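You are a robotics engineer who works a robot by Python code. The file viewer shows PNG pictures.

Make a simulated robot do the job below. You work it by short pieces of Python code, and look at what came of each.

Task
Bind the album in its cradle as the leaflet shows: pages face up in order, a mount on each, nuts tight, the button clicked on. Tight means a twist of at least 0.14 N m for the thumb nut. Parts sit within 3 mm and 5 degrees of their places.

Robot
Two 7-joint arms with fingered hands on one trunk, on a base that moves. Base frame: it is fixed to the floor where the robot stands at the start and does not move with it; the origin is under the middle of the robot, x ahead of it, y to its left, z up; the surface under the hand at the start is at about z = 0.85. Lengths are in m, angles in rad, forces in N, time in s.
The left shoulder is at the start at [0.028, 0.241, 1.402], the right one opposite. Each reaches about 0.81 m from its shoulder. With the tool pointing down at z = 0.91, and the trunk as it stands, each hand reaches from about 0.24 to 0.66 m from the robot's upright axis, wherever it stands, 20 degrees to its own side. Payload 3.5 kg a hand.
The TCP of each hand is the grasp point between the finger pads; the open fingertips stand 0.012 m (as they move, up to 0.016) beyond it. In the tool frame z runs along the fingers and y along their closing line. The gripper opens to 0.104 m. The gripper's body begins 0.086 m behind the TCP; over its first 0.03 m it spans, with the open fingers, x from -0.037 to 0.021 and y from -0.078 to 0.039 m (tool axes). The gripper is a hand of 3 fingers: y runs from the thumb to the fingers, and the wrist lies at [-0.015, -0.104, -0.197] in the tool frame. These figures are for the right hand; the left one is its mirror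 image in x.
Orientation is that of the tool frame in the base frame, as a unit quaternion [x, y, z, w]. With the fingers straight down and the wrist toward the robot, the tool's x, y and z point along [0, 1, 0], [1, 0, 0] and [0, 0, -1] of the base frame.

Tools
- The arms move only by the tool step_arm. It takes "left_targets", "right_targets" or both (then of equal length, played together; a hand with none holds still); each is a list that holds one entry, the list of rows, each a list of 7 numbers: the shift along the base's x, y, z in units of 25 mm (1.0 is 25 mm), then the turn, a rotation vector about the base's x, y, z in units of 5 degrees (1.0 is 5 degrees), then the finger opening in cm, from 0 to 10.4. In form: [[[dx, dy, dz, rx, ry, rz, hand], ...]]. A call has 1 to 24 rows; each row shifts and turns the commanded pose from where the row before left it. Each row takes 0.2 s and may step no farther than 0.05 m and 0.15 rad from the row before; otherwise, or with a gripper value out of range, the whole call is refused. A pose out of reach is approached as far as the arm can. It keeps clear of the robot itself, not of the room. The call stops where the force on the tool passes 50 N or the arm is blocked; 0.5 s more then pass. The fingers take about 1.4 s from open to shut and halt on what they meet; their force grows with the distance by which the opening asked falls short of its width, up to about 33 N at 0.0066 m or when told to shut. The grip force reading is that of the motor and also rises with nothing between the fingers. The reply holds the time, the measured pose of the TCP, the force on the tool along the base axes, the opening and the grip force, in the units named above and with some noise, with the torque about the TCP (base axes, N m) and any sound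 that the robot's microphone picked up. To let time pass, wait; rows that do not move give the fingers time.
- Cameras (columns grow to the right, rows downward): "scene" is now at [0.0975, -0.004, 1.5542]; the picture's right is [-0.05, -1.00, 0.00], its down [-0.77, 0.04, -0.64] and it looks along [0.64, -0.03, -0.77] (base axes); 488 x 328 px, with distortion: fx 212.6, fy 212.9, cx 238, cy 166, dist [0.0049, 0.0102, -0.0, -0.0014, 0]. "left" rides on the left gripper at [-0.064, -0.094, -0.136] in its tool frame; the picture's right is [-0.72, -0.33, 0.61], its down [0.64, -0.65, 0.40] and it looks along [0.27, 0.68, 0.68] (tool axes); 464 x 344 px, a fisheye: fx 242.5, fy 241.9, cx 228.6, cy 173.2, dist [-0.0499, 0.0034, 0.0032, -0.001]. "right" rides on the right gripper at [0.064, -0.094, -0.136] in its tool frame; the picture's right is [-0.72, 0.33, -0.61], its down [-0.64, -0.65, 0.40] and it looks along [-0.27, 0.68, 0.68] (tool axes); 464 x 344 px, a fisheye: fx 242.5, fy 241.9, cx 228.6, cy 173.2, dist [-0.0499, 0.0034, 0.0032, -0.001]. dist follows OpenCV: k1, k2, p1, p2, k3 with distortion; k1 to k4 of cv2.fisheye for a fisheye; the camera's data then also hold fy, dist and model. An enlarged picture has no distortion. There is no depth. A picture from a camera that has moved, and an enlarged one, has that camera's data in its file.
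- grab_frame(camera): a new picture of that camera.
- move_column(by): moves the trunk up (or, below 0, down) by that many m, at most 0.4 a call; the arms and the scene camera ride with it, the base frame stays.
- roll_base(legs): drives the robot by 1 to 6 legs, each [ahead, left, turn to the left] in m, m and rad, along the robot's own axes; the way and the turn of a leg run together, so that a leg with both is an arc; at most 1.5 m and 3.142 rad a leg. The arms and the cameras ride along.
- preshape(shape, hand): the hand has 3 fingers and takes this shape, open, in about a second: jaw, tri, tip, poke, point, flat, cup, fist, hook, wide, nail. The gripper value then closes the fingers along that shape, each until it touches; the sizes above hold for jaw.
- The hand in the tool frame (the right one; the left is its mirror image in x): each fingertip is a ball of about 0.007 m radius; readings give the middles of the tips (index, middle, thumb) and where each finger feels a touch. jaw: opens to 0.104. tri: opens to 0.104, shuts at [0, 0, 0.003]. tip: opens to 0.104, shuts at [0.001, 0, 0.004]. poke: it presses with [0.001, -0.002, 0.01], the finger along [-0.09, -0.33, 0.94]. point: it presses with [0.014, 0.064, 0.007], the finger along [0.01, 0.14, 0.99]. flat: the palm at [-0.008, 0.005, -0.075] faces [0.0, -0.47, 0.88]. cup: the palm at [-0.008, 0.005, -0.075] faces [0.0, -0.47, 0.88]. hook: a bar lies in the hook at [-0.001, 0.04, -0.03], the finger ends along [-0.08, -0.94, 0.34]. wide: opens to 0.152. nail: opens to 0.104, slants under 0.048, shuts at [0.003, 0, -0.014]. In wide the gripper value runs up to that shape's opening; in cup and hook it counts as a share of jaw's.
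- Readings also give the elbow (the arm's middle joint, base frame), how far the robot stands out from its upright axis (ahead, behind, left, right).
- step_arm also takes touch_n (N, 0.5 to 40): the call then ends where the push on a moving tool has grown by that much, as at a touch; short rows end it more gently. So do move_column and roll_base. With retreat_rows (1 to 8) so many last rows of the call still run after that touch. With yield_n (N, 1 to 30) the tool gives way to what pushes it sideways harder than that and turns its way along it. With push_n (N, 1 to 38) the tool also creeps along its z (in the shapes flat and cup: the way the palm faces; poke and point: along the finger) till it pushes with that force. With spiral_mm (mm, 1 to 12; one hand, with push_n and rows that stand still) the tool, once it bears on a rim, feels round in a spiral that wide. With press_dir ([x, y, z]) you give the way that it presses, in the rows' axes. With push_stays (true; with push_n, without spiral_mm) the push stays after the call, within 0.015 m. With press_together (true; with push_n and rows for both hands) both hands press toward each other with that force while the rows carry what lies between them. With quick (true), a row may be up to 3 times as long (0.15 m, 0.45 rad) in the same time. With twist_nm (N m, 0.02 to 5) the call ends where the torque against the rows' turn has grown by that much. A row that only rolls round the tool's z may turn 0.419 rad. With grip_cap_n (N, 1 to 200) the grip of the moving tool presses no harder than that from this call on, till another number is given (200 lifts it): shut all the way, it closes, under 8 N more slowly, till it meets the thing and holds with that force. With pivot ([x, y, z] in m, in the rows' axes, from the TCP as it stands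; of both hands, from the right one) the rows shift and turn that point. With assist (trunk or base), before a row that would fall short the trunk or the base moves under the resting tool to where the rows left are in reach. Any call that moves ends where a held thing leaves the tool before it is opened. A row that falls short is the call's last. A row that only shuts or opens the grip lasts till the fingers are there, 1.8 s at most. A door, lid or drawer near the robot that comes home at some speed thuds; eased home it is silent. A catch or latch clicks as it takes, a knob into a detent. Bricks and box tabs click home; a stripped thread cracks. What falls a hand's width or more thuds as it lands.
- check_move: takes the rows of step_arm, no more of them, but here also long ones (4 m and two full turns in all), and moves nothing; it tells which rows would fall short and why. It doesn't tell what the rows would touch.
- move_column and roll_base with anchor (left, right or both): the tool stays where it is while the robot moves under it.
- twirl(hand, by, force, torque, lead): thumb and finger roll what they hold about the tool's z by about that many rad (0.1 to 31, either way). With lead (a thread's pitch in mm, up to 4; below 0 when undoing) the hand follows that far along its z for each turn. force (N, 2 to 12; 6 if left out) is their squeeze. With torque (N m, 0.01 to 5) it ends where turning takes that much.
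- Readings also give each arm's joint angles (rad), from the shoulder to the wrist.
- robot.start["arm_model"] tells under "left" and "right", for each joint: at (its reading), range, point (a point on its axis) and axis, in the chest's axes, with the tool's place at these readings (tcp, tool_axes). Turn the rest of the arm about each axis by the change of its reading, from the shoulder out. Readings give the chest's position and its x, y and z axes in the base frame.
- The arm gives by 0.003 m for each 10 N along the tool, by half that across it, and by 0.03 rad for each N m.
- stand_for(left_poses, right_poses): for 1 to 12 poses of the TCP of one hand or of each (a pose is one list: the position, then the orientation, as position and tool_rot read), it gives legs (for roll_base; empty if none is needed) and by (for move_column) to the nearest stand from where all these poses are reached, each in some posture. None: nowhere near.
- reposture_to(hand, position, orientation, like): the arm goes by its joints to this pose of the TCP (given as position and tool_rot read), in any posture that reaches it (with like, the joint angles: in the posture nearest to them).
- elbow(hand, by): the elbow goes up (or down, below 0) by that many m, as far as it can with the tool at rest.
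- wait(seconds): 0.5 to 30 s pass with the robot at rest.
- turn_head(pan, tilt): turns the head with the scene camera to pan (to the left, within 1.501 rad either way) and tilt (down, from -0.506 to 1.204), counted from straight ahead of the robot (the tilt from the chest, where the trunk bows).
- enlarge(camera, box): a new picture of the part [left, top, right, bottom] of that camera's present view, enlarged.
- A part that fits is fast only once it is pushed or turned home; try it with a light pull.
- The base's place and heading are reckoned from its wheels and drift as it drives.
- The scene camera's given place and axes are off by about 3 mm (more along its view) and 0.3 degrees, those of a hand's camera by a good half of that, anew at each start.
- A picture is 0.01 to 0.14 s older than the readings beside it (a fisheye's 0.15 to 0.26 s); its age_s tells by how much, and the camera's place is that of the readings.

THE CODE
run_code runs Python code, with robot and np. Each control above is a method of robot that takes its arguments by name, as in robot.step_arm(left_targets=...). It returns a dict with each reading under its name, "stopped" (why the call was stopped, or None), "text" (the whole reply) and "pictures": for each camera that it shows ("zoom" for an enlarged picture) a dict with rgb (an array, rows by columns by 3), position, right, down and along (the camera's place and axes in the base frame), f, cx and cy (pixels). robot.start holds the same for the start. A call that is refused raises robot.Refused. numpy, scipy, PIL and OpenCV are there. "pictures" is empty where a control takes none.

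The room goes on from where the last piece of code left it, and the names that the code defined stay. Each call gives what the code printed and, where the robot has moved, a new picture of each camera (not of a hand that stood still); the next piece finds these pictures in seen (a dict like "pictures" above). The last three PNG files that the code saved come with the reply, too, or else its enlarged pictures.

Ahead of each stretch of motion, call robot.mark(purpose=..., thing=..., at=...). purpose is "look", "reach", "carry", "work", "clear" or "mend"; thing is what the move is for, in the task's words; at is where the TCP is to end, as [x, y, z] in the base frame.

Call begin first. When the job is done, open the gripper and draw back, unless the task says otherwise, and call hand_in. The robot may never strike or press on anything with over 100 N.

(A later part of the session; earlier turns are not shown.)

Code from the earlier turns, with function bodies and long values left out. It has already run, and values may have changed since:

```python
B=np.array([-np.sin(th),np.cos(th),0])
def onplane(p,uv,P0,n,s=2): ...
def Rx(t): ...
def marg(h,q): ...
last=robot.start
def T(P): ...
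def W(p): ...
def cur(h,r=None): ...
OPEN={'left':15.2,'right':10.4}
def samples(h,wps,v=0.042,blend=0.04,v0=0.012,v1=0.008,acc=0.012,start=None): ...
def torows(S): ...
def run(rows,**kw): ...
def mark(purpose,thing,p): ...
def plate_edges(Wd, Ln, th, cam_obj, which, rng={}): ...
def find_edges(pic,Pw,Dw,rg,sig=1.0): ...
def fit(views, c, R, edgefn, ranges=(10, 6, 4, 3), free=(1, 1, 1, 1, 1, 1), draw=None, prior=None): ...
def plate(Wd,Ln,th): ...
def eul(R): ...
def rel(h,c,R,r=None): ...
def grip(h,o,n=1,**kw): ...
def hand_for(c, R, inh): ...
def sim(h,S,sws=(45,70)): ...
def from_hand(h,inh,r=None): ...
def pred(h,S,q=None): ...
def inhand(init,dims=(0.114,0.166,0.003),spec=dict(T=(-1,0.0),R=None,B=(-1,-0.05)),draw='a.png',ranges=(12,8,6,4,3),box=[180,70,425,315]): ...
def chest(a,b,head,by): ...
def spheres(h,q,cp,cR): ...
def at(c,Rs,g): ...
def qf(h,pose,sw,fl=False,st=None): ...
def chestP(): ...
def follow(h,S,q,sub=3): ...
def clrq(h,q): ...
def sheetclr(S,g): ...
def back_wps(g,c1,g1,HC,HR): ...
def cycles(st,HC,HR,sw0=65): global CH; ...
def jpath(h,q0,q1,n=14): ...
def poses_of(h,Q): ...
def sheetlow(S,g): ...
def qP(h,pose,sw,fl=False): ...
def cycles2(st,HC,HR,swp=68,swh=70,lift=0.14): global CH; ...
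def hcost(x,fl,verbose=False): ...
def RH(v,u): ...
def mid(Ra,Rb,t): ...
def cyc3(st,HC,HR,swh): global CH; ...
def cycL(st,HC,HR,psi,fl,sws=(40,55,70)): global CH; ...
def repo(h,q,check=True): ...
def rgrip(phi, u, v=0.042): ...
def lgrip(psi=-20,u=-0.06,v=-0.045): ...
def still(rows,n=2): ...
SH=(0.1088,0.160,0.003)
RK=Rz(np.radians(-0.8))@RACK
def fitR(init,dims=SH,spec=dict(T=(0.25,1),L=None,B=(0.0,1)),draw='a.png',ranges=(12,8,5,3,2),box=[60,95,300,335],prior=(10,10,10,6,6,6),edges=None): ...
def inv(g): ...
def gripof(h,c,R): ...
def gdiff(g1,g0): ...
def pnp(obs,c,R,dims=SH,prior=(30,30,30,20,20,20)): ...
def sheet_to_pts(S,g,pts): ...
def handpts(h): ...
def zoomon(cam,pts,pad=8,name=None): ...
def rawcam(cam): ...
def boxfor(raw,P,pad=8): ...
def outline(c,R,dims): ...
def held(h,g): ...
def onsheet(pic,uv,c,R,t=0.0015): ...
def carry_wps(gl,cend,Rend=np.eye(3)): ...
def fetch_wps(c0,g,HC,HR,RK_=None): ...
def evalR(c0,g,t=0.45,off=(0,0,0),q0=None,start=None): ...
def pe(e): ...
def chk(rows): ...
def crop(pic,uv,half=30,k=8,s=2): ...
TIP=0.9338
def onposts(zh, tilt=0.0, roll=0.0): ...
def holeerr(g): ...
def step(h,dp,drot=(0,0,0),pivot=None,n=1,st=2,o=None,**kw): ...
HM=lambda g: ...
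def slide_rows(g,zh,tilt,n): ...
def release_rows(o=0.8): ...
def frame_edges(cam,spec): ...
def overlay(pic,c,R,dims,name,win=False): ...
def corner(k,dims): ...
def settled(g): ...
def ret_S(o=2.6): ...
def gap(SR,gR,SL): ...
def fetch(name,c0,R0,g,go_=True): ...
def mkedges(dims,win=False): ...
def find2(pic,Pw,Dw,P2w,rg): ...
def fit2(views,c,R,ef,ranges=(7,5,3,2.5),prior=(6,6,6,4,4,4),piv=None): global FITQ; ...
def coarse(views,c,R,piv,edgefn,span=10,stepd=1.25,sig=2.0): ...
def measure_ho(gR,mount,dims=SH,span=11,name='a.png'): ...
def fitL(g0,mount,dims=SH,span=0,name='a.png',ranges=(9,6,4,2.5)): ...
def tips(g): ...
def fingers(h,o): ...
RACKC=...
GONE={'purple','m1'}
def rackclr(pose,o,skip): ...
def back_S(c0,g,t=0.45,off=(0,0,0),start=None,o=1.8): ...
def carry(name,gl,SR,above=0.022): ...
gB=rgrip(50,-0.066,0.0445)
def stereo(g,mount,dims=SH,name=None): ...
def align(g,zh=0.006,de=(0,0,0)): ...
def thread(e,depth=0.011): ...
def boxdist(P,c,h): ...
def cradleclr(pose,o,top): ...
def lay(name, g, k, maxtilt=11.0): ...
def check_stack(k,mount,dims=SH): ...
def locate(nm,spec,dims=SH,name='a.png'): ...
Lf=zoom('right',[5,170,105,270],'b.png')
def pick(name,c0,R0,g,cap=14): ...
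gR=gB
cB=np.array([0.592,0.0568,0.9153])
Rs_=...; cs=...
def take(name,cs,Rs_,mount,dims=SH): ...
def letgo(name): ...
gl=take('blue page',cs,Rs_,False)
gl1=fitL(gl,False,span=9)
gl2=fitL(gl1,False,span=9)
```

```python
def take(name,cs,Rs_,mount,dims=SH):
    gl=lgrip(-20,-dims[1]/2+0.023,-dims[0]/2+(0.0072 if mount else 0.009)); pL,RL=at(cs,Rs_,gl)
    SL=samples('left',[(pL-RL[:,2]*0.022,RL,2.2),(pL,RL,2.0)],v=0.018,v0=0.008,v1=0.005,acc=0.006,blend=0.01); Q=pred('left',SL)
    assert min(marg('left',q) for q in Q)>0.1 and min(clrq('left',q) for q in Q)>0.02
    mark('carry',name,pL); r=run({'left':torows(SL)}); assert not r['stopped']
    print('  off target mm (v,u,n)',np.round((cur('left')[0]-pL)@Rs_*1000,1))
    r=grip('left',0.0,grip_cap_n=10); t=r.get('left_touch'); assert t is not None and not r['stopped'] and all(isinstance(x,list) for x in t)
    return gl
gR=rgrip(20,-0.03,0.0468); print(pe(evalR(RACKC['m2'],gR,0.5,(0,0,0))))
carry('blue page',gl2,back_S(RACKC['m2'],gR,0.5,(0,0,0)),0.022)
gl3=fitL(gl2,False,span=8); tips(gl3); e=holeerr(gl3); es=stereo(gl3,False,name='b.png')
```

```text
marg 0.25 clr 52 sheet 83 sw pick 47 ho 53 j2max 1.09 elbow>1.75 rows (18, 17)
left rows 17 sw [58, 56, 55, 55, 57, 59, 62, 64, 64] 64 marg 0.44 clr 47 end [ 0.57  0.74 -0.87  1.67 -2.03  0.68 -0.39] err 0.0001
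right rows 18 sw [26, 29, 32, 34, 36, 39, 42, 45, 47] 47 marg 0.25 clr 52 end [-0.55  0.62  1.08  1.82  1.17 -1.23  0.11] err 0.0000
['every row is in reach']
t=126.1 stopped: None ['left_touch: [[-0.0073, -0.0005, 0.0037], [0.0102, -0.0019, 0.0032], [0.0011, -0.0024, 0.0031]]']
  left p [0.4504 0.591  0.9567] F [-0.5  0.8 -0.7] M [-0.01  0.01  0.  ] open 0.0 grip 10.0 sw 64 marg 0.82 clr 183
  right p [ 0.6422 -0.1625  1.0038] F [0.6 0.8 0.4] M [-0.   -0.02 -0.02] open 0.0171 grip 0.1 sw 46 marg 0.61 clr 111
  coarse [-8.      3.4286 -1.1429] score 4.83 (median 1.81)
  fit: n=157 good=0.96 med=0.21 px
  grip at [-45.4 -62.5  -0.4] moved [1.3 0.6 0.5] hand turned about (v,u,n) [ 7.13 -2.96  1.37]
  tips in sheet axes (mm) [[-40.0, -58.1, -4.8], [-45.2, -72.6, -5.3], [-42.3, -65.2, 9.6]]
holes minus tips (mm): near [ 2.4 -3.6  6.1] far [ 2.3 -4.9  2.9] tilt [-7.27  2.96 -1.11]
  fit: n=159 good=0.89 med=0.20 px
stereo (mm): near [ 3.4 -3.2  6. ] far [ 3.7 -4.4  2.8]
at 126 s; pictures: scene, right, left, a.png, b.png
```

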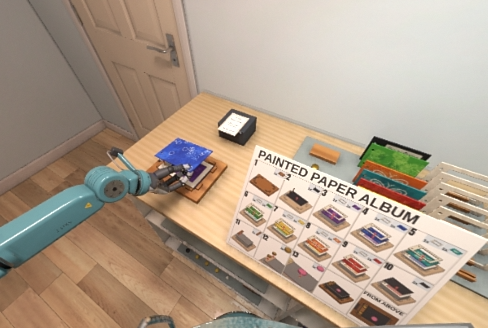

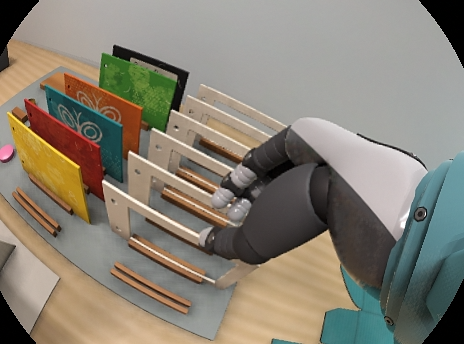

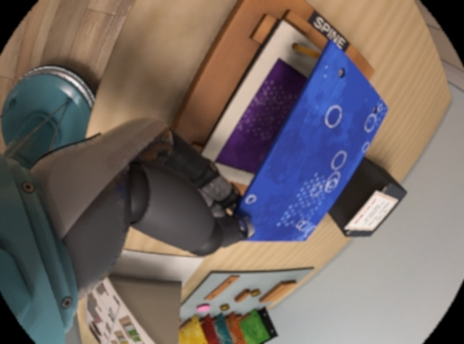

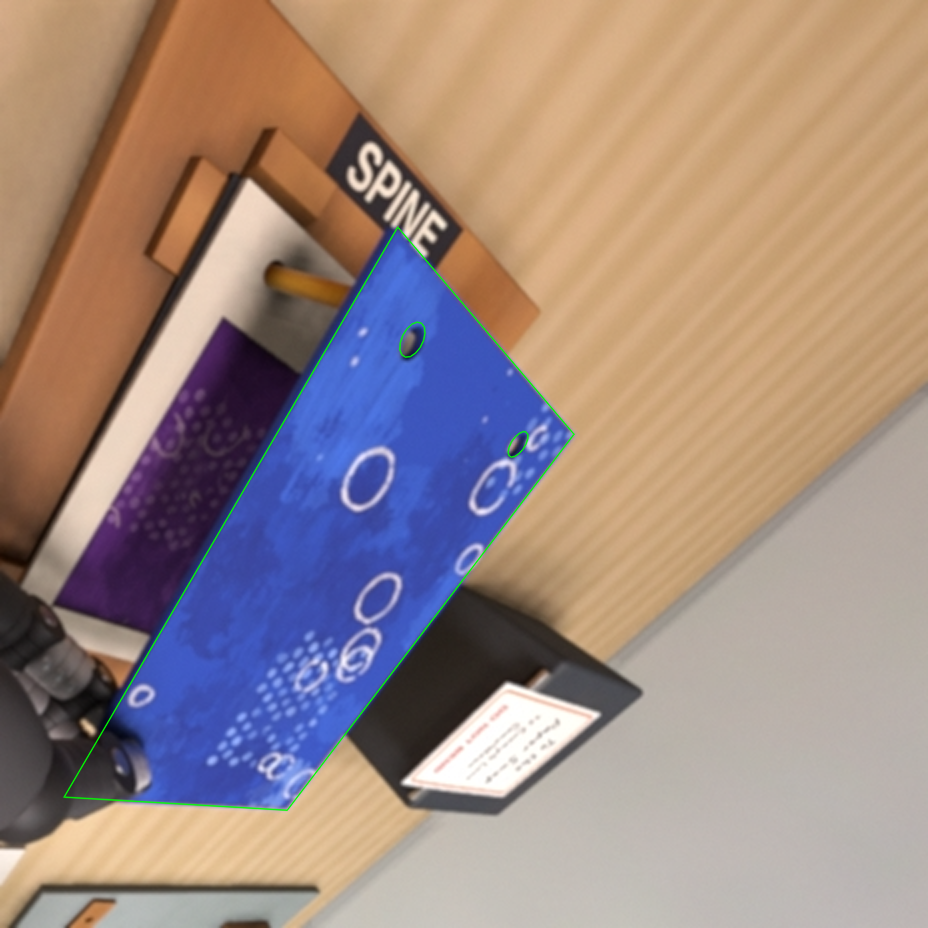

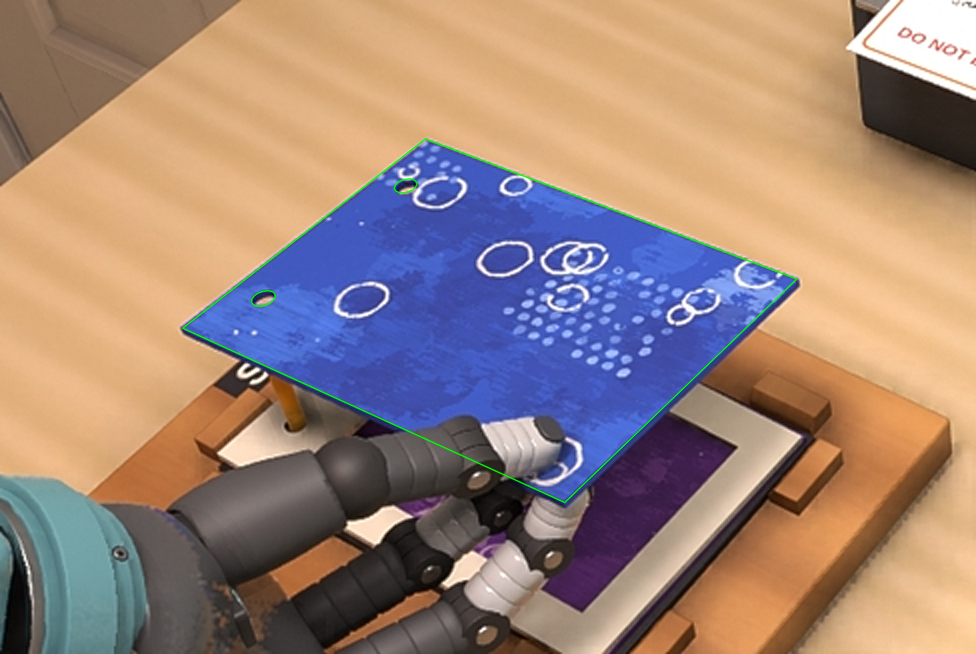

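```python
def align(g,zh=0.008,de=(0,0,0),tilt=0.,**kw):
    c,R=onposts(TIP+zh,tilt); return run({'left':still(torows(samples('left',[at(c-np.array(de)*1e-3,R,g)],v=0.01,v0=0.007,v1=0.004,acc=0.004)),2)},**kw)
r=align(gl3,0.009,de=((es-e).mean(0)/2*[1,1,0]),tilt=2.0)
gl4=fitL(gl3,False,span=5); tips(gl4); e=holeerr(gl4); es=stereo(gl4,False,name='b.png')
```

```text
t=127.6 stopped: None ['left_touch: [[-0.0058, 0.0001, 0.0037], [0.0119, -0.0015, 0.0037], [0.0009, -0.0034, 0.0035]]']
  left p [0.4483 0.5952 0.9468] F [-0.1 -0.5 -1. ] M [0.   0.02 0.01] open 0.0 grip 10.3 sw 63 marg 0.66 clr 184
  coarse [-0.7143  0.     -1.4286] score 4.40 (median 2.32)
  fit: n=159 good=0.86 med=0.16 px
  grip at [-47.5 -60.3   0.9] moved [-2.1  2.2  1.3] hand turned about (v,u,n) [-0.39  0.16  0.1 ]
  tips in sheet axes (mm) [[-42.2, -56.0, -3.5], [-47.3, -70.5, -3.9], [-45.6, -62.8, 10.3]]
holes minus tips (mm): near [ 0.7 -0.4  8.1] far [ 0.7 -0.4  8.5] tilt [-1.81 -0.3  -0.09]
  fit: n=158 good=0.80 med=0.23 px
stereo (mm): near [ 0.8 -0.1  9.1] far [1.5 0.4 9.2]
at 128 s; pictures: scene, left, a.png, b.png
```

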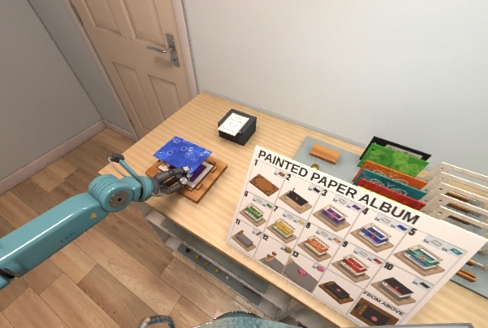

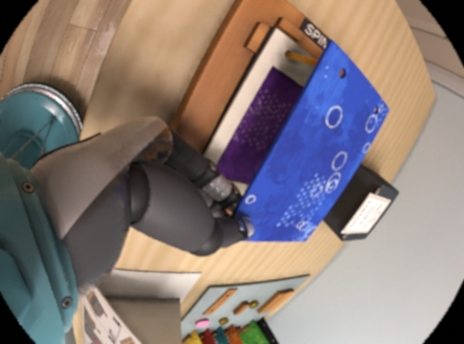

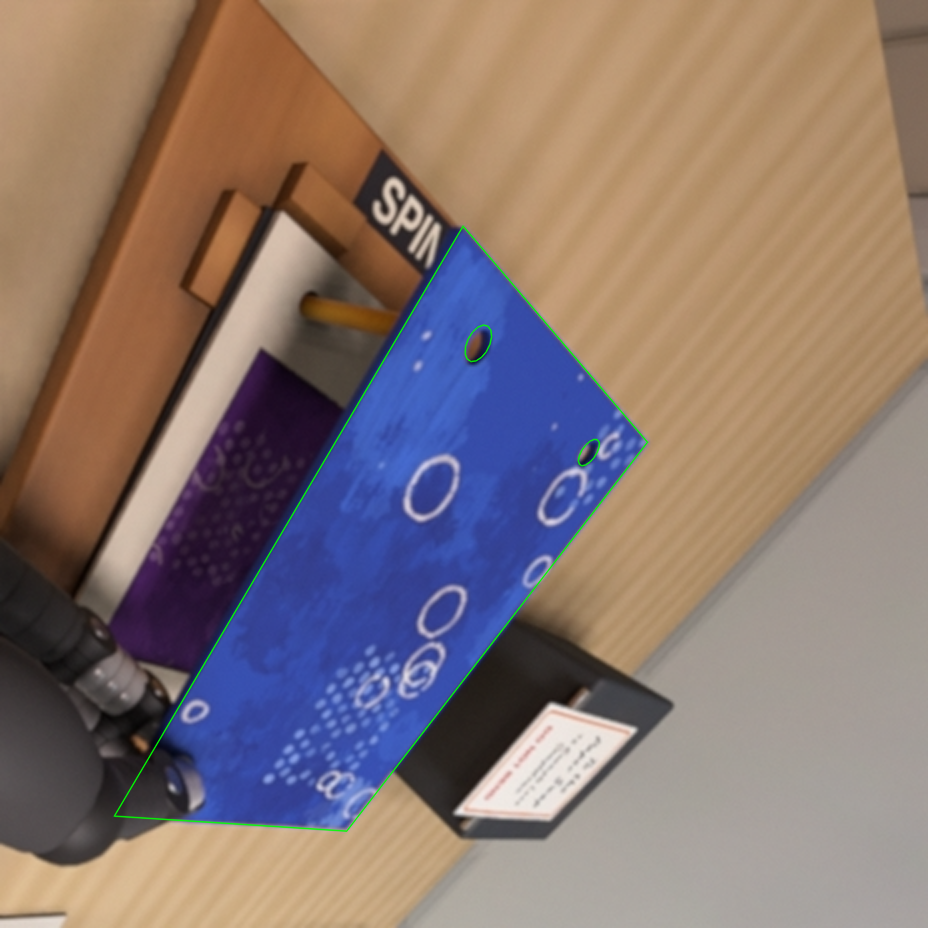

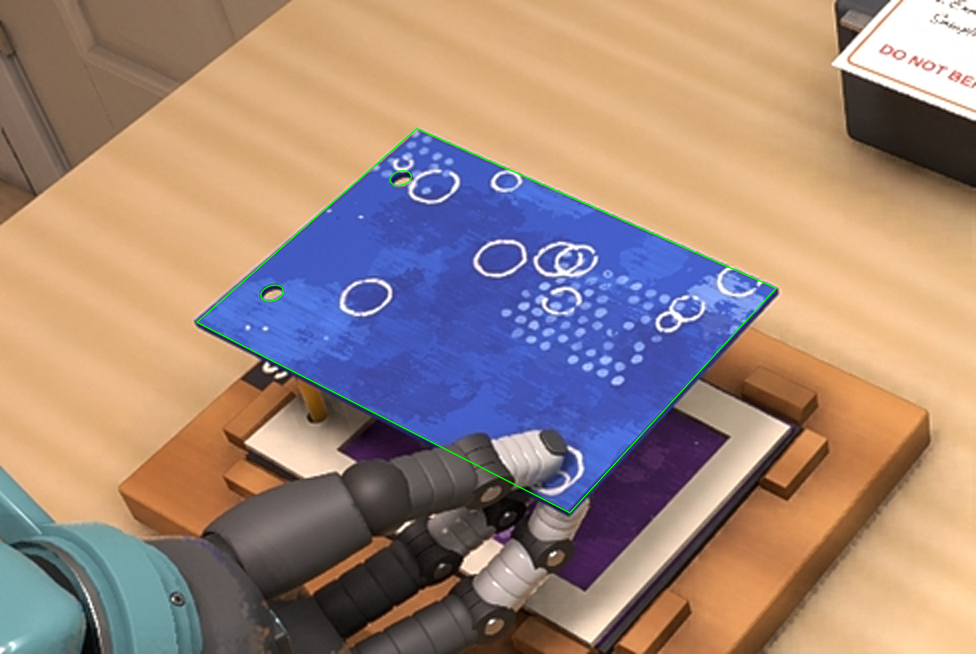

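```python
r=thread((e+es)/2,0.009); gl5=fitL(gl4,False,span=4,name=None); print(holeerr(gl5))
```

```text
t=129.2 stopped: None ['left_touch: [[-0.0068, 0.0001, 0.0046], [0.0113, -0.0023, 0.0045], [0.0005, -0.0025, 0.0031]]']
  left p [0.4468 0.5949 0.9284] F [ 0.3 -0.5 -0.2] M [-0.02  0.04  0.  ] open 0.0 grip 9.7 sw 63 marg 0.68 clr 183
  coarse [-0.     -0.5714 -0.    ] score 4.97 (median 2.82)
  fit: n=158 good=0.87 med=0.16 px
  grip at [-46.9 -60.3   0.4] moved [ 0.6 -0.  -0.5] hand turned about (v,u,n) [-0.02  0.24  0.05]
holes minus tips (mm): near [-1.5 -0.7 -9.8] far [-1.5 -0.6 -9.3] tilt [-1.84 -0.49 -0.06]
[[-1.5 -0.7 -9.8]
 [-1.5 -0.6 -9.3]]
at 129 s; pictures: scene, left, b.png
```

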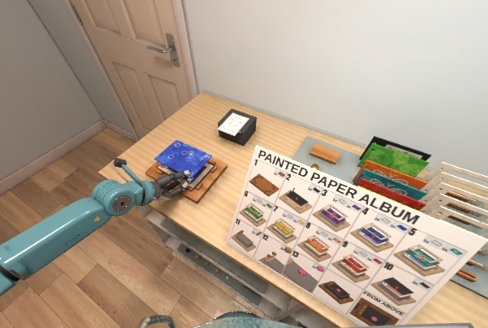

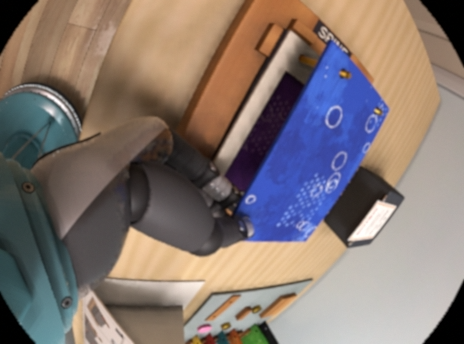

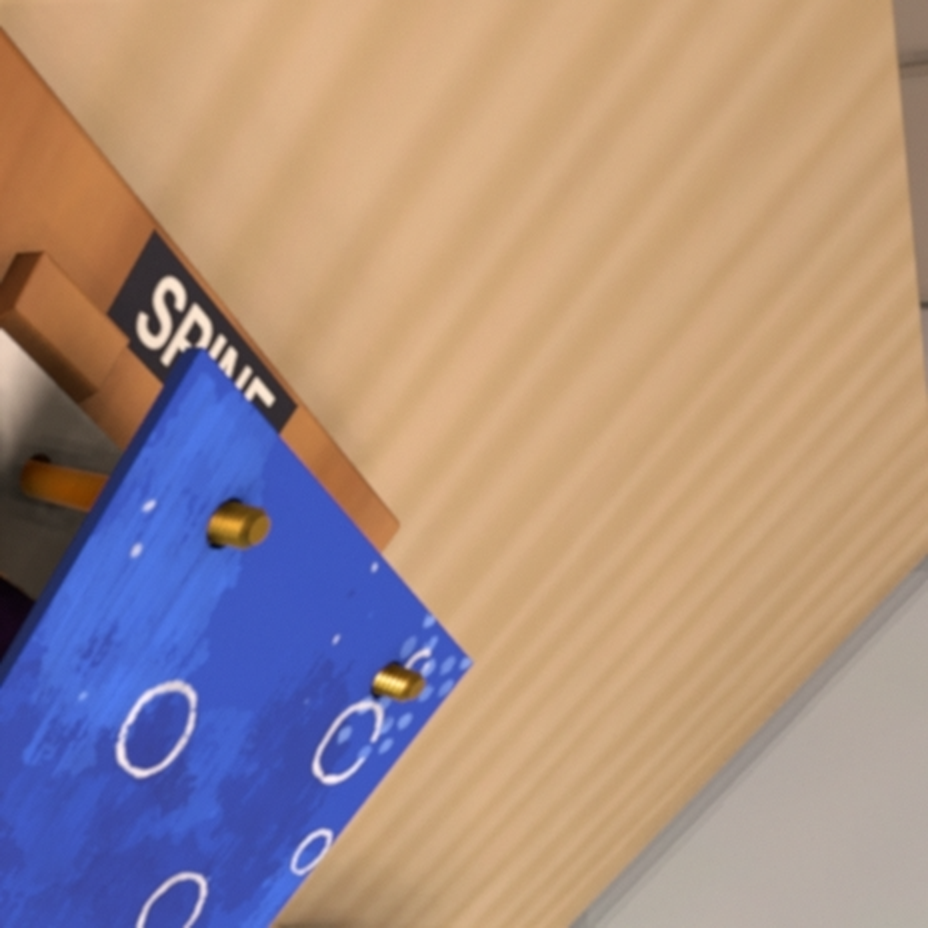

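```python
lay('blue page',gl5,2); check_stack(2,False)
import inspect
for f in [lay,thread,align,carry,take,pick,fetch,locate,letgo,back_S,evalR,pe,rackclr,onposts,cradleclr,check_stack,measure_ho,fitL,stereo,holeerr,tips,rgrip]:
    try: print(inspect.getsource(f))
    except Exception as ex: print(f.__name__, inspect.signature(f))
```

```text
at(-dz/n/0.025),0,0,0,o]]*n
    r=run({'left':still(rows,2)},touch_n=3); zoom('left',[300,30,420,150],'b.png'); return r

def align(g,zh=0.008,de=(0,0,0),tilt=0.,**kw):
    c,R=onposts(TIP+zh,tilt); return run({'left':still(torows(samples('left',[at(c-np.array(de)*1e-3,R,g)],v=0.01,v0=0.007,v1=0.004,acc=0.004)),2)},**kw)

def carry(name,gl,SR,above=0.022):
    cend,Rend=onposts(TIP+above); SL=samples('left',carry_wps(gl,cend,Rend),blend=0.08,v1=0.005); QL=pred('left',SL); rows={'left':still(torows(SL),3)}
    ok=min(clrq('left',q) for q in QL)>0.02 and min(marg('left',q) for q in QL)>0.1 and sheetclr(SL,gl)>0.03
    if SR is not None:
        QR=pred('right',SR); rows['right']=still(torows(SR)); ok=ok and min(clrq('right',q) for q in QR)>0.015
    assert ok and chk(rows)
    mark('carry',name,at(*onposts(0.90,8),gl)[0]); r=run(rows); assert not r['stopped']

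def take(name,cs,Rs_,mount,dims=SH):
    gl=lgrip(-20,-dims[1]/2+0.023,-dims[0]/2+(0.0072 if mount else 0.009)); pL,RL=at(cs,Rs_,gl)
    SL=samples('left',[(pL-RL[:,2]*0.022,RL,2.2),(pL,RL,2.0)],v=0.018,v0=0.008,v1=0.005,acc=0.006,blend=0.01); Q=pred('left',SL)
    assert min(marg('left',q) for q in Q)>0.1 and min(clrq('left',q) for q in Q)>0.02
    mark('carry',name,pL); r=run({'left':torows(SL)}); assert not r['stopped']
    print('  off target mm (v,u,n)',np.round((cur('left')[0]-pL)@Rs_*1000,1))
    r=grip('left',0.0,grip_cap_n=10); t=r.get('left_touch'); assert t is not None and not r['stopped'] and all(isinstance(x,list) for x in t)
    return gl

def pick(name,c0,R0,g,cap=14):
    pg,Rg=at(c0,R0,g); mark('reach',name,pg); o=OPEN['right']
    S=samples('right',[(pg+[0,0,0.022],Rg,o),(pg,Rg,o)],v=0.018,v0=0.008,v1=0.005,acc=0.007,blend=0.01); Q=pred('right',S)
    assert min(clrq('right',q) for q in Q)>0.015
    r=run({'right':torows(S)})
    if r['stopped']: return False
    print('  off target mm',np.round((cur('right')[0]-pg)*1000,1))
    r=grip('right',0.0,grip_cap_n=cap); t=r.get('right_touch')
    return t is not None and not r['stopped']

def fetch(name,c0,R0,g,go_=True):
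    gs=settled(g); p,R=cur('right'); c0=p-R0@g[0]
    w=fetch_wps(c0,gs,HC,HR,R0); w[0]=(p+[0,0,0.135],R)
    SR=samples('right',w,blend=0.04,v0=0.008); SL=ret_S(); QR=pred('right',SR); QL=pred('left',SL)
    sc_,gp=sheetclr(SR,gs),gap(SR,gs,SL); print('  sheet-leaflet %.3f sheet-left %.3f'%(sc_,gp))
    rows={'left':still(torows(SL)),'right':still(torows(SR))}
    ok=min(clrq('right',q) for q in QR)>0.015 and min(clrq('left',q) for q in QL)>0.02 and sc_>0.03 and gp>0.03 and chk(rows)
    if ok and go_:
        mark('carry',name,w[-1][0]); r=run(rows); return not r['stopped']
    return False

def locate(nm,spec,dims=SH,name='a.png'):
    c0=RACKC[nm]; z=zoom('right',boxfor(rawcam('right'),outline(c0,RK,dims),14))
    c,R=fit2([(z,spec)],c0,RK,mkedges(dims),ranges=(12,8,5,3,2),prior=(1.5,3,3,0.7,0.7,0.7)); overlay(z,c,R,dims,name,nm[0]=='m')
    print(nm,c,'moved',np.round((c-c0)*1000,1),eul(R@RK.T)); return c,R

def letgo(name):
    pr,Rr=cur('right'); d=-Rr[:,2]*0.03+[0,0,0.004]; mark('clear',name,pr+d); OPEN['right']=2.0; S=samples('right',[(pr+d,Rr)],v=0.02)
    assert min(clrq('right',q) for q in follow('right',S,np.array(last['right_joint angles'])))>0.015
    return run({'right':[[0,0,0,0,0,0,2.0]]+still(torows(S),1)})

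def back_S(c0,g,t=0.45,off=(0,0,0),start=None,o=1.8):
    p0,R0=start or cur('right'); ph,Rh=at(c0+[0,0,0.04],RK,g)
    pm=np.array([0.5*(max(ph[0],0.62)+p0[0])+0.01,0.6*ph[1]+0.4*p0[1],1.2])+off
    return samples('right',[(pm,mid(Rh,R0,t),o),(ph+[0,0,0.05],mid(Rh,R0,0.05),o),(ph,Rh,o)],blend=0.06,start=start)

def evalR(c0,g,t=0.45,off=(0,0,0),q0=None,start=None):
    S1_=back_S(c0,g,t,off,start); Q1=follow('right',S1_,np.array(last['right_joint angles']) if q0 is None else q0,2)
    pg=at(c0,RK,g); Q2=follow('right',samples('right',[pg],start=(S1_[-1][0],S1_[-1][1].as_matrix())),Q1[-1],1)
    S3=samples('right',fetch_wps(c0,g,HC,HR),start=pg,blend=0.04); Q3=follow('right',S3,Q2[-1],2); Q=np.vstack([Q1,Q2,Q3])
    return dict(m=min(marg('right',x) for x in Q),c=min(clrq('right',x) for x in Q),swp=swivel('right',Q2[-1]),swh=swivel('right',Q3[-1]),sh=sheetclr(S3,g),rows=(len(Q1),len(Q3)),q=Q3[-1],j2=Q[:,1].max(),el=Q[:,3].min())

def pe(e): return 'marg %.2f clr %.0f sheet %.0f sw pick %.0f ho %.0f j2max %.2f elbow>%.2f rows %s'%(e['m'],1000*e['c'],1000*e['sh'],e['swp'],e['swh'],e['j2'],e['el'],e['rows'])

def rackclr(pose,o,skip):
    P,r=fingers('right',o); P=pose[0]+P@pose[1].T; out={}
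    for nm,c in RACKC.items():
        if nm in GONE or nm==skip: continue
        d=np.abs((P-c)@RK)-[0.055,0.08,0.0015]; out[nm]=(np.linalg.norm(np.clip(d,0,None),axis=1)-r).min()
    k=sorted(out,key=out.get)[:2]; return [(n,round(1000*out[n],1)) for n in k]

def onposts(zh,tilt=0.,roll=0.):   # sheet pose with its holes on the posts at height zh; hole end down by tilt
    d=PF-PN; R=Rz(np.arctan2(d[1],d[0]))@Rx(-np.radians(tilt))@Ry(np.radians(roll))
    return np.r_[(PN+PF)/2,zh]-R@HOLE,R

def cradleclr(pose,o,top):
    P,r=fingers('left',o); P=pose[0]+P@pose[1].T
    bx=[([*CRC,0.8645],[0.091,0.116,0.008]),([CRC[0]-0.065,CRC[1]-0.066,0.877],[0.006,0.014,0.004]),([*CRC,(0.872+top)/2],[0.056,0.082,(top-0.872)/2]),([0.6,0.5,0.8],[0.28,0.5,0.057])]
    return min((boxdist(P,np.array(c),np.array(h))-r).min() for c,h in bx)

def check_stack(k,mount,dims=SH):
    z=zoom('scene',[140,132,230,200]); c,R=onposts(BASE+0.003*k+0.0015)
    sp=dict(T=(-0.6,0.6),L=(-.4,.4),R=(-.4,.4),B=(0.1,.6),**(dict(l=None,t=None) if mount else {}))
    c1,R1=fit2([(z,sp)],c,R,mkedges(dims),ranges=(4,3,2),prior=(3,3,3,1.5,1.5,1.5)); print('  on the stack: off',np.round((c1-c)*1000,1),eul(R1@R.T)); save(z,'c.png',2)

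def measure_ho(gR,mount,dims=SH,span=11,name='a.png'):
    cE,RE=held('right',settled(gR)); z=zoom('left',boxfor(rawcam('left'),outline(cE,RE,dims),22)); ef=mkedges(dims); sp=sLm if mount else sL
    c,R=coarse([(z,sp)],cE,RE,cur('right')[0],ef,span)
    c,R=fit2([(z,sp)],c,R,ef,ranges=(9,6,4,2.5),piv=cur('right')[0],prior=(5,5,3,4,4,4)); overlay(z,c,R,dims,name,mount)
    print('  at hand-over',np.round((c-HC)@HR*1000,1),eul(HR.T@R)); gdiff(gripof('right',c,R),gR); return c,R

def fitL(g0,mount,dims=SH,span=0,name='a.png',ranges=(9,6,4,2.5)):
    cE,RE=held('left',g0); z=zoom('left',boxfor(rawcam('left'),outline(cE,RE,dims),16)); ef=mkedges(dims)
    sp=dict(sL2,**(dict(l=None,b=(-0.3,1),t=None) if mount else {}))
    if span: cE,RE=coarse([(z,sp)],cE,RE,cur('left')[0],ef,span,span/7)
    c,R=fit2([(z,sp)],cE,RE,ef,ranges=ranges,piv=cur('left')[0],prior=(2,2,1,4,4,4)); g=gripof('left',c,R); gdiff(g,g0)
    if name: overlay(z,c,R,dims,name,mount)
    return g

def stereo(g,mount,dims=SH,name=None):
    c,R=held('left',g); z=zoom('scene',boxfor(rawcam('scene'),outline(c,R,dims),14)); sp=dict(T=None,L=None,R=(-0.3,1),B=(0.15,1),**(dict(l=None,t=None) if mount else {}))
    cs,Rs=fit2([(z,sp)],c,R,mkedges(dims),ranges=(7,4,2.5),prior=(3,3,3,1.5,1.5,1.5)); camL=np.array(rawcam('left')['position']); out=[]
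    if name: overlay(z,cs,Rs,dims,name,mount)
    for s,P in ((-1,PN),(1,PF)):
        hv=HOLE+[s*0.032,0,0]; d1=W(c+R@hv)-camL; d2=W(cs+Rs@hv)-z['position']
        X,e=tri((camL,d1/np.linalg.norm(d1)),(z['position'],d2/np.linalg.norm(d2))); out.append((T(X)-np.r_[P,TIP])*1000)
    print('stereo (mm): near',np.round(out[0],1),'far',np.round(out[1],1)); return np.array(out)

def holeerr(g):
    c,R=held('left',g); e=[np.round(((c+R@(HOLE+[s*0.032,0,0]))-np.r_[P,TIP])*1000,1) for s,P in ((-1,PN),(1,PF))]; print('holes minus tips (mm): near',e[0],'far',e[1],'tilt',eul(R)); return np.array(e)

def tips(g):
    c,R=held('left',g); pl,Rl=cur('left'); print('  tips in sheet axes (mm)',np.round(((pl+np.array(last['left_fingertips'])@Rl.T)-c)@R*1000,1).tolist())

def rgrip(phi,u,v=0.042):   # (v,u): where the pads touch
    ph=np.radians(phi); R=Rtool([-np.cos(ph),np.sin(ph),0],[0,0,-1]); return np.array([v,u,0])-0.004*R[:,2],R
at 133 s; pictures: scene, left, c.png
```

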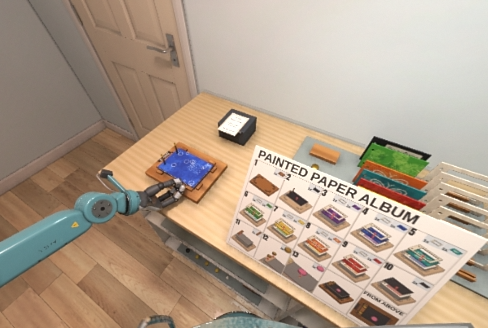

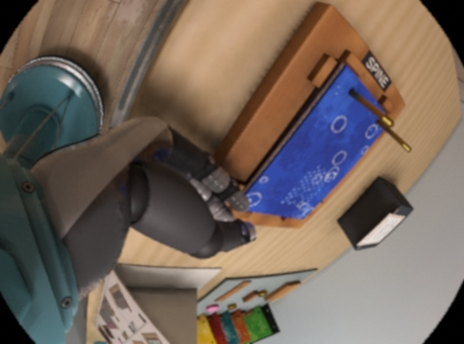

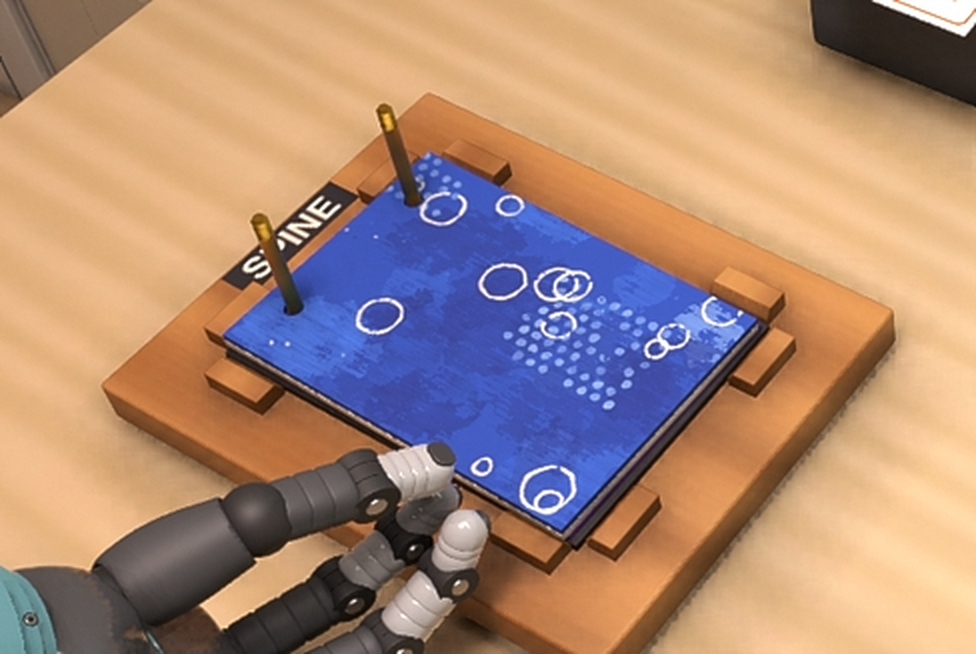

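```python
specM=dict(T=(-0.3,1),L=None,R=(-1,-0.2),B=(0.65,1)); specP=dict(T=(-0.4,1),L=None,R=(-1,0.3),B=(0.68,1))
c,R=locate('m2',specM)
```

```text
  fit: n=151 good=0.94 med=0.10 px
m2 [ 0.6393 -0.1346  0.9143] moved [-1.  -2.   0.8] [-0.27  0.36 -0.17]
at 133 s; pictures: a.png
```

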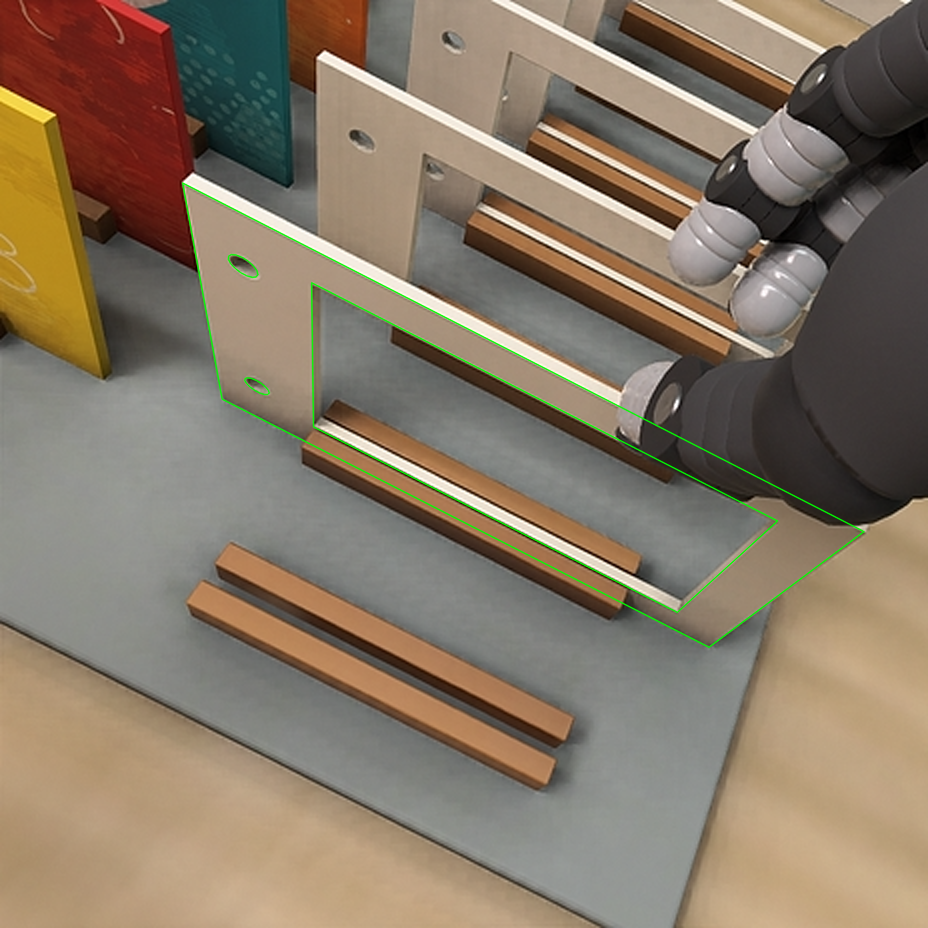

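```python
ok=pick('mount',c,RK,gR); print(ok)
if ok:
    GONE.add('m2'); ok=fetch('mount',c,RK,gR); print(ok)
    if ok: cs,Rs_=measure_ho(gR,True)
```

```text
right rows 4 sw [46, 47, 47, 47] 47 marg 0.62 clr 109 end [-0.52  0.58  1.02  1.75  1.15 -1.16  0.03] err 0.0001
t=134.3 stopped: None []
  right p [ 0.638  -0.1672  0.9651] F [ 0.4  0.6 -0.1] M [-0.02  0.   -0.02] open 0.0171 grip 0.1 sw 47 marg 0.63 clr 108
  off target mm [-0.9 -1.3  0.3]
t=135.9 stopped: None ['right_touch: [[0.0062, 0.0021, 0.0046], [-0.0114, 0.002, 0.0037], [-0.0004, -0.0008, 0.0034]]']
  right p [ 0.6382 -0.167   0.9654] F [-0.9 -0.   0.5] M [-0.06 -0.    0.04] open 0.0 grip 13.5 sw 47 marg 0.63 clr 107
True
right rows 17 sw [47, 46, 44, 41, 39, 41, 46, 50, 51] 51 marg 0.38 clr 109 end [-0.3   1.02  0.8   2.12  1.85 -1.04  1.54] err 0.0000
left rows 18 sw [71, 70, 66, 62, 59, 58, 57, 58, 60] 60 marg 0.47 clr 54 end [ 1.12  0.18 -1.18  1.81 -2.28  0.72 -0.85] err 0.0000
  sheet-leaflet 0.083 sheet-left 0.043
['every row is in reach']
t=140.0 stopped: None ['right_touch: [[0.0075, 0.0022, 0.0045], [-0.0104, 0.0022, 0.0042], [0.0001, -0.0015, 0.003]]']
  left p [0.539  0.2508 1.2175] F [ 0.3  0.8 -0.6] M [0.01 0.   0.02] open 0.0261 grip 0.1 sw 60 marg 0.58 clr 59
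  right p [0.6117 0.1337 1.2682] F [0.2 0.3 0.1] M [-0.01  0.02  0.02] open 0.0 grip 14.4 sw 52 marg 0.38 clr 131
True
  coarse [-6.   -4.75 -7.25] score 3.40 (median 1.55)
  fit: n=238 good=0.78 med=0.15 px
  at hand-over [-1.2  6.5 -5.2] [-1.98 -3.31 -2.99]
  grip at [ 53.1 -34.5   2.3] moved [ 2.5 -3.1  2.3] hand turned about (v,u,n) [-0.6  -0.3   2.01]
at 140 s; pictures: scene, right, left, a.png
```

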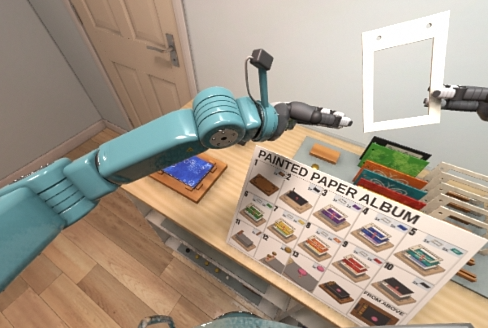

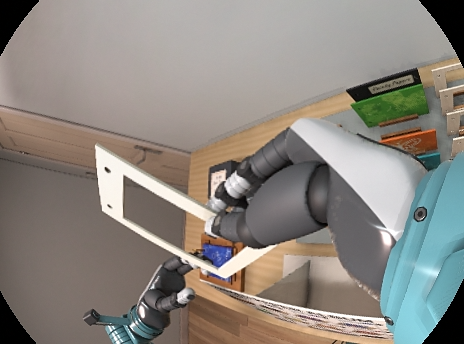

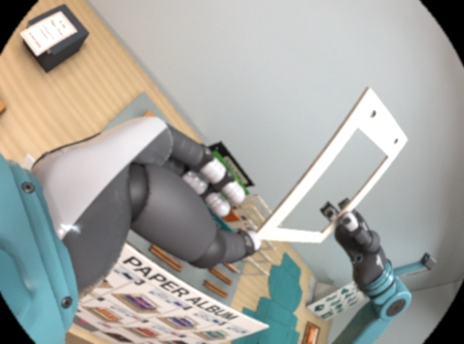

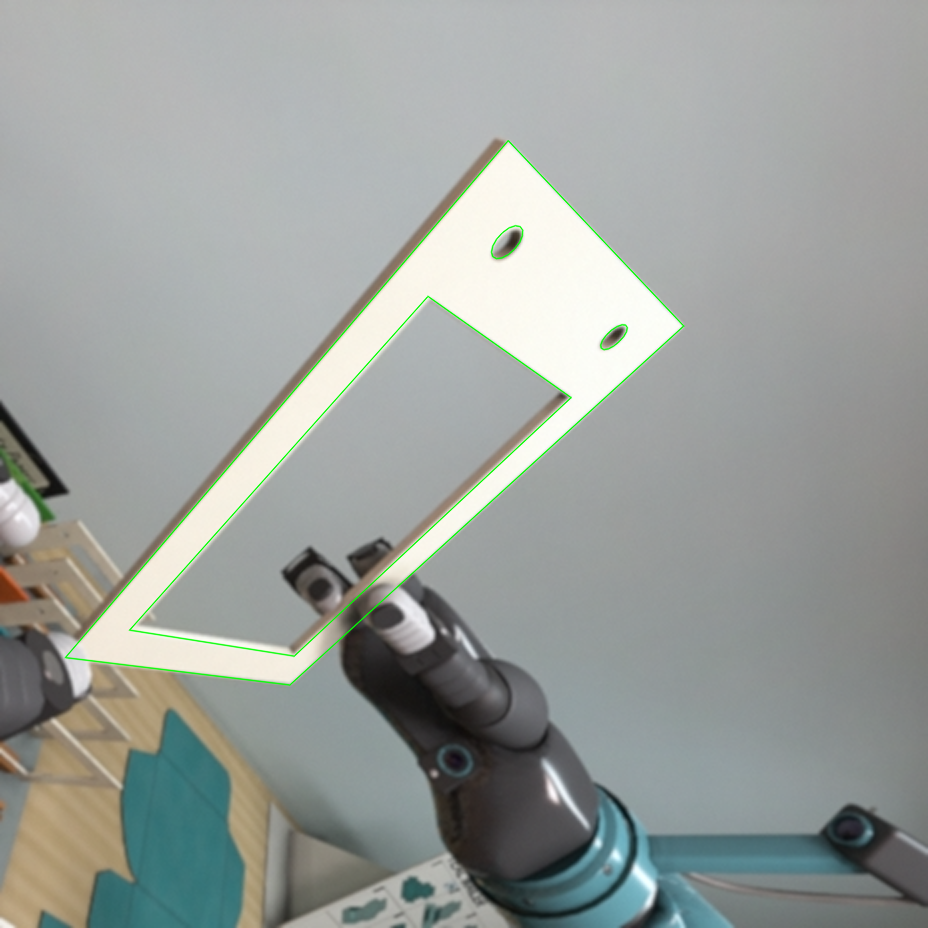

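```python
def take(name,cs,Rs_,mount,dims=SH,cap=None):
    cap=cap or (10 if mount else 14)
    gl=lgrip(-20,-dims[1]/2+0.023,-dims[0]/2+(0.0072 if mount else 0.009)); pL,RL=at(cs,Rs_,gl)
    SL=samples('left',[(pL-RL[:,2]*0.022,RL,2.2),(pL,RL,2.0)],v=0.018,v0=0.008,v1=0.005,acc=0.006,blend=0.01); Q=pred('left',SL)
    assert min(marg('left',q) for q in Q)>0.1 and min(clrq('left',q) for q in Q)>0.02
    mark('carry',name,pL); r=run({'left':torows(SL)}); assert not r['stopped']
    print('  off target mm (v,u,n)',np.round((cur('left')[0]-pL)@Rs_*1000,1))
    r=grip('left',0.0,grip_cap_n=cap); t=r.get('left_touch'); assert t is not None and not r['stopped'] and all(isinstance(x,list) for x in t)
    return gl
gl=take('mount',cs,Rs_,True); letgo('mount'); gl1=fitL(gl,True,span=9); tips(gl1)
for phi,u in [(25,-0.04),(30,-0.04),(25,-0.03)]:
    g=rgrip(phi,u)
    for off in [(0,0,0),(0,0.05,0),(0,-0.04,0)]:
        print(phi,u,off,pe(evalR(RACKC['teal'],g,0.45,off)),rackclr(at(RACKC['teal'],RK,g),1.8,'teal'))
```

```text
left rows 5 sw [61, 62, 62, 62, 62] 62 marg 0.46 clr 63 end [ 1.2   0.06 -1.22  1.63 -2.11  0.67 -1.  ] err 0.0000
t=141.5 stopped: None ['right_touch: [[0.005, 0.003, 0.0052], [-0.0118, 0.0013, 0.0039], [-0.001, -0.0009, 0.0032]]']
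  left p [0.561  0.2151 1.2215] F [-0.2 -0.3  0.3] M [0.01 0.02 0.01] open 0.0212 grip 0.1 sw 63 marg 0.47 clr 73
  off target mm (v,u,n) [-0.4 -0.9  0.4]
t=142.9 stopped: None ['left_touch: [[-0.0063, 0.0022, 0.003], [0.0116, 0.0017, 0.0033], [-0.0005, -0.0009, 0.0029]]', 'right_touch: [[0.0045, 0.0032, 0.0032], [-0.0101, 0.0003, 0.004], [-0.0014, -0.0013, 0.0027]]']
  left p [0.561  0.2149 1.2217] F [ 0.3 -0.7  0.7] M [0.01 0.04 0.  ] open 0.0019 grip 10.2 sw 63 marg 0.47 clr 73
t=145.1 stopped: None ['left_touch: [[-0.0058, 0.0016, 0.0024], [0.0109, 0.0016, 0.0027], [0.0006, 0.0001, 0.0026]]']
  right p [0.6201 0.1042 1.271 ] F [ 0.1 -0.7  0.1] M [ 0.03 -0.01 -0.04] open 0.0191 grip 0.1 sw 48 marg 0.45 clr 141
  coarse [-7.7143 -1.2857  1.2857] score 3.86 (median 1.53)
  fit: n=236 good=0.74 med=0.21 px
  grip at [-51.1 -50.1   1.8] moved [-0.1  5.5  1.8] hand turned about (v,u,n) [ 5.66  1.33 -3.99]
  tips in sheet axes (mm) [[-44.9, -45.1, -4.9], [-51.8, -60.8, -5.0], [-49.3, -51.8, 7.7]]
25 -0.04 (0, 0, 0) marg 0.39 clr 57 sheet 88 sw pick 74 ho 49 j2max 1.20 elbow>1.80 rows (14, 17) [('orange', np.float64(0.5)), ('red', np.float64(1.3))]
25 -0.04 (0, 0.05, 0) marg 0.39 clr 57 sheet 88 sw pick 76 ho 51 j2max 1.23 elbow>1.80 rows (14, 17) [('orange', np.float64(0.5)), ('red', np.float64(1.3))]
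25 -0.04 (0, -0.04, 0) marg 0.39 clr 57 sheet 88 sw pick 72 ho 48 j2max 1.19 elbow>1.80 rows (14, 17) [('orange', np.float64(0.5)), ('red', np.float64(1.3))]
30 -0.04 (0, 0, 0) marg 0.36 clr 63 sheet 88 sw pick 69 ho 47 j2max 1.14 elbow>1.77 rows (13, 17) [('orange', np.float64(-1.0)), ('red', np.float64(0.8))]
30 -0.04 (0, 0.05, 0) marg 0.36 clr 63 sheet 88 sw pick 72 ho 49 j2max 1.19 elbow>1.77 rows (14, 17) [('orange', np.float64(-1.0)), ('red', np.float64(0.8))]
30 -0.04 (0, -0.04, 0) marg 0.36 clr 63 sheet 88 sw pick 67 ho 45 j2max 1.13 elbow>1.77 rows (13, 17) [('orange', np.float64(-1.0)), ('red', np.float64(0.8))]
25 -0.03 (0, 0, 0) marg 0.40 clr 53 sheet 88 sw pick 76 ho 50 j2max 1.22 elbow>1.81 rows (14, 17) [('orange', np.float64(0.5)), ('red', np.float64(1.3))]
25 -0.03 (0, 0.05, 0) marg 0.40 clr 53 sheet 88 sw pick 78 ho 52 j2max 1.25 elbow>1.81 rows (14, 17) [('orange', np.float64(0.5)), ('red', np.float64(1.3))]
25 -0.03 (0, -0.04, 0) marg 0.40 clr 54 sheet 88 sw pick 74 ho 49 j2max 1.22 elbow>1.81 rows (14, 17) [('orange', np.float64(0.5)), ('red', np.float64(1.3))]
at 145 s; pictures: scene, right, left, a.png
```

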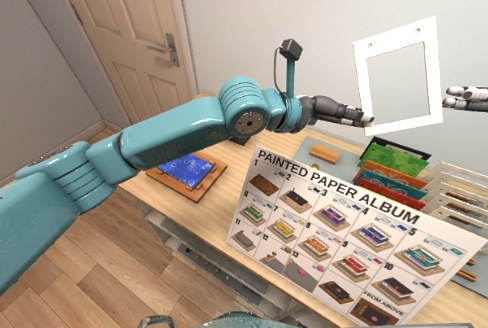

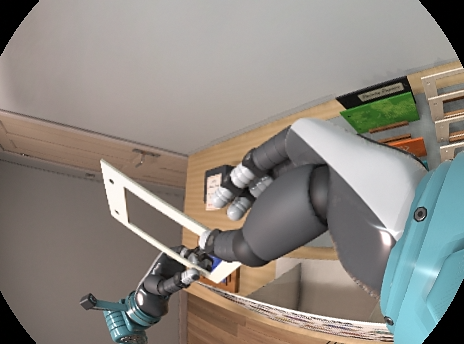

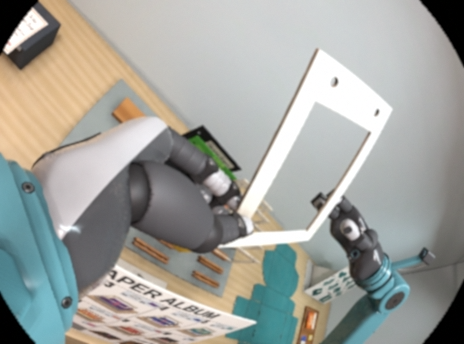

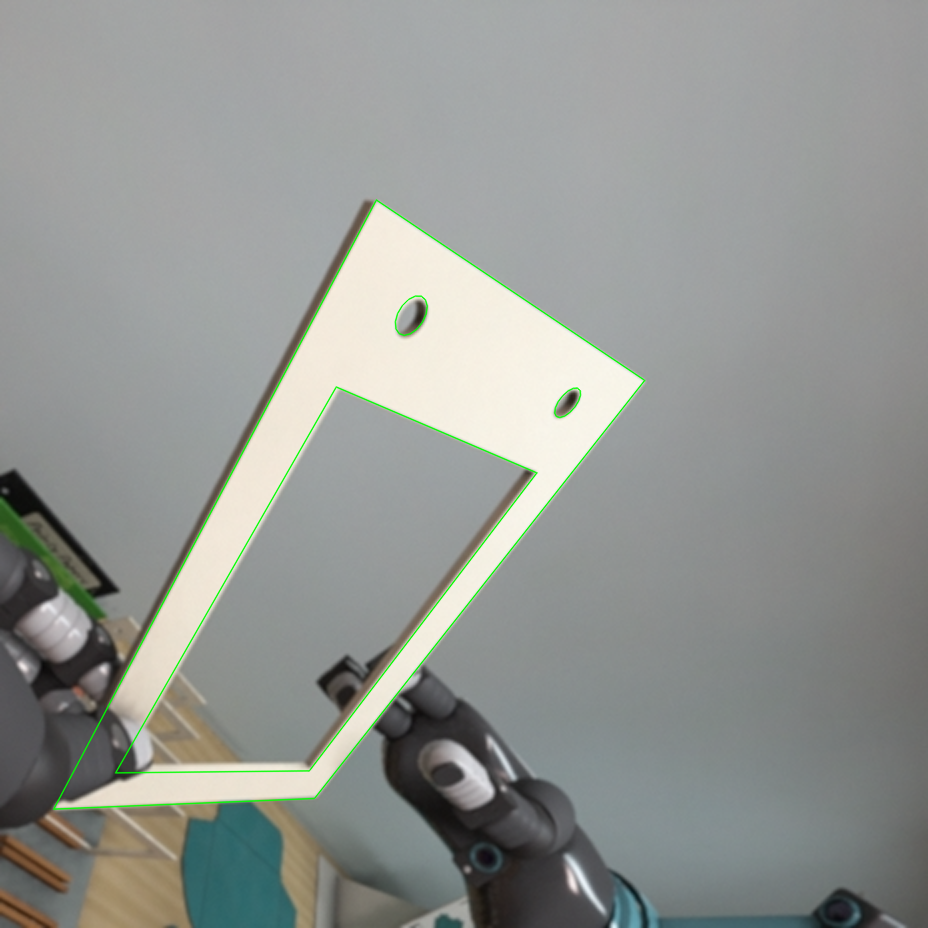

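```python
for phi in (15,20,25):
  for v in (0.042,0.0445):
    for o in (1.5,1.8):
        g=rgrip(phi,-0.04,v); print(phi,v,o,rackclr(at(RACKC['teal'],RK,g),o,'teal'))
for phi in (15,20):
    g=rgrip(phi,-0.04,0.0445); print(phi,pe(evalR(RACKC['teal'],g,0.45,(0,-0.04,0))))
```

```text
15 0.042 1.5 [('red', np.float64(2.9)), ('orange', np.float64(3.2))]
15 0.042 1.8 [('red', np.float64(2.0)), ('orange', np.float64(2.1))]
15 0.0445 1.5 [('orange', np.float64(4.1)), ('red', np.float64(4.5))]
15 0.0445 1.8 [('orange', np.float64(3.0)), ('red', np.float64(3.6))]
20 0.042 1.5 [('orange', np.float64(2.6)), ('red', np.float64(2.6))]
20 0.042 1.8 [('red', np.float64(1.6)), ('orange', np.float64(1.7))]
20 0.0445 1.5 [('orange', np.float64(3.5)), ('red', np.float64(4.1))]
20 0.0445 1.8 [('orange', np.float64(2.4)), ('red', np.float64(3.3))]
25 0.042 1.5 [('orange', np.float64(1.2)), ('red', np.float64(2.3))]
25 0.042 1.8 [('orange', np.float64(0.5)), ('red', np.float64(1.3))]
25 0.0445 1.5 [('orange', np.float64(3.1)), ('red', np.float64(3.7))]
25 0.0445 1.8 [('orange', np.float64(1.9)), ('red', np.float64(2.8))]
15 marg 0.47 clr 51 sheet 88 sw pick 86 ho 54 j2max 1.32 elbow>1.87 rows (15, 17)
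20 marg 0.44 clr 53 sheet 88 sw pick 78 ho 51 j2max 1.26 elbow>1.84 rows (14, 17)
at 145 s; pictures: none, as the robot has not moved
```

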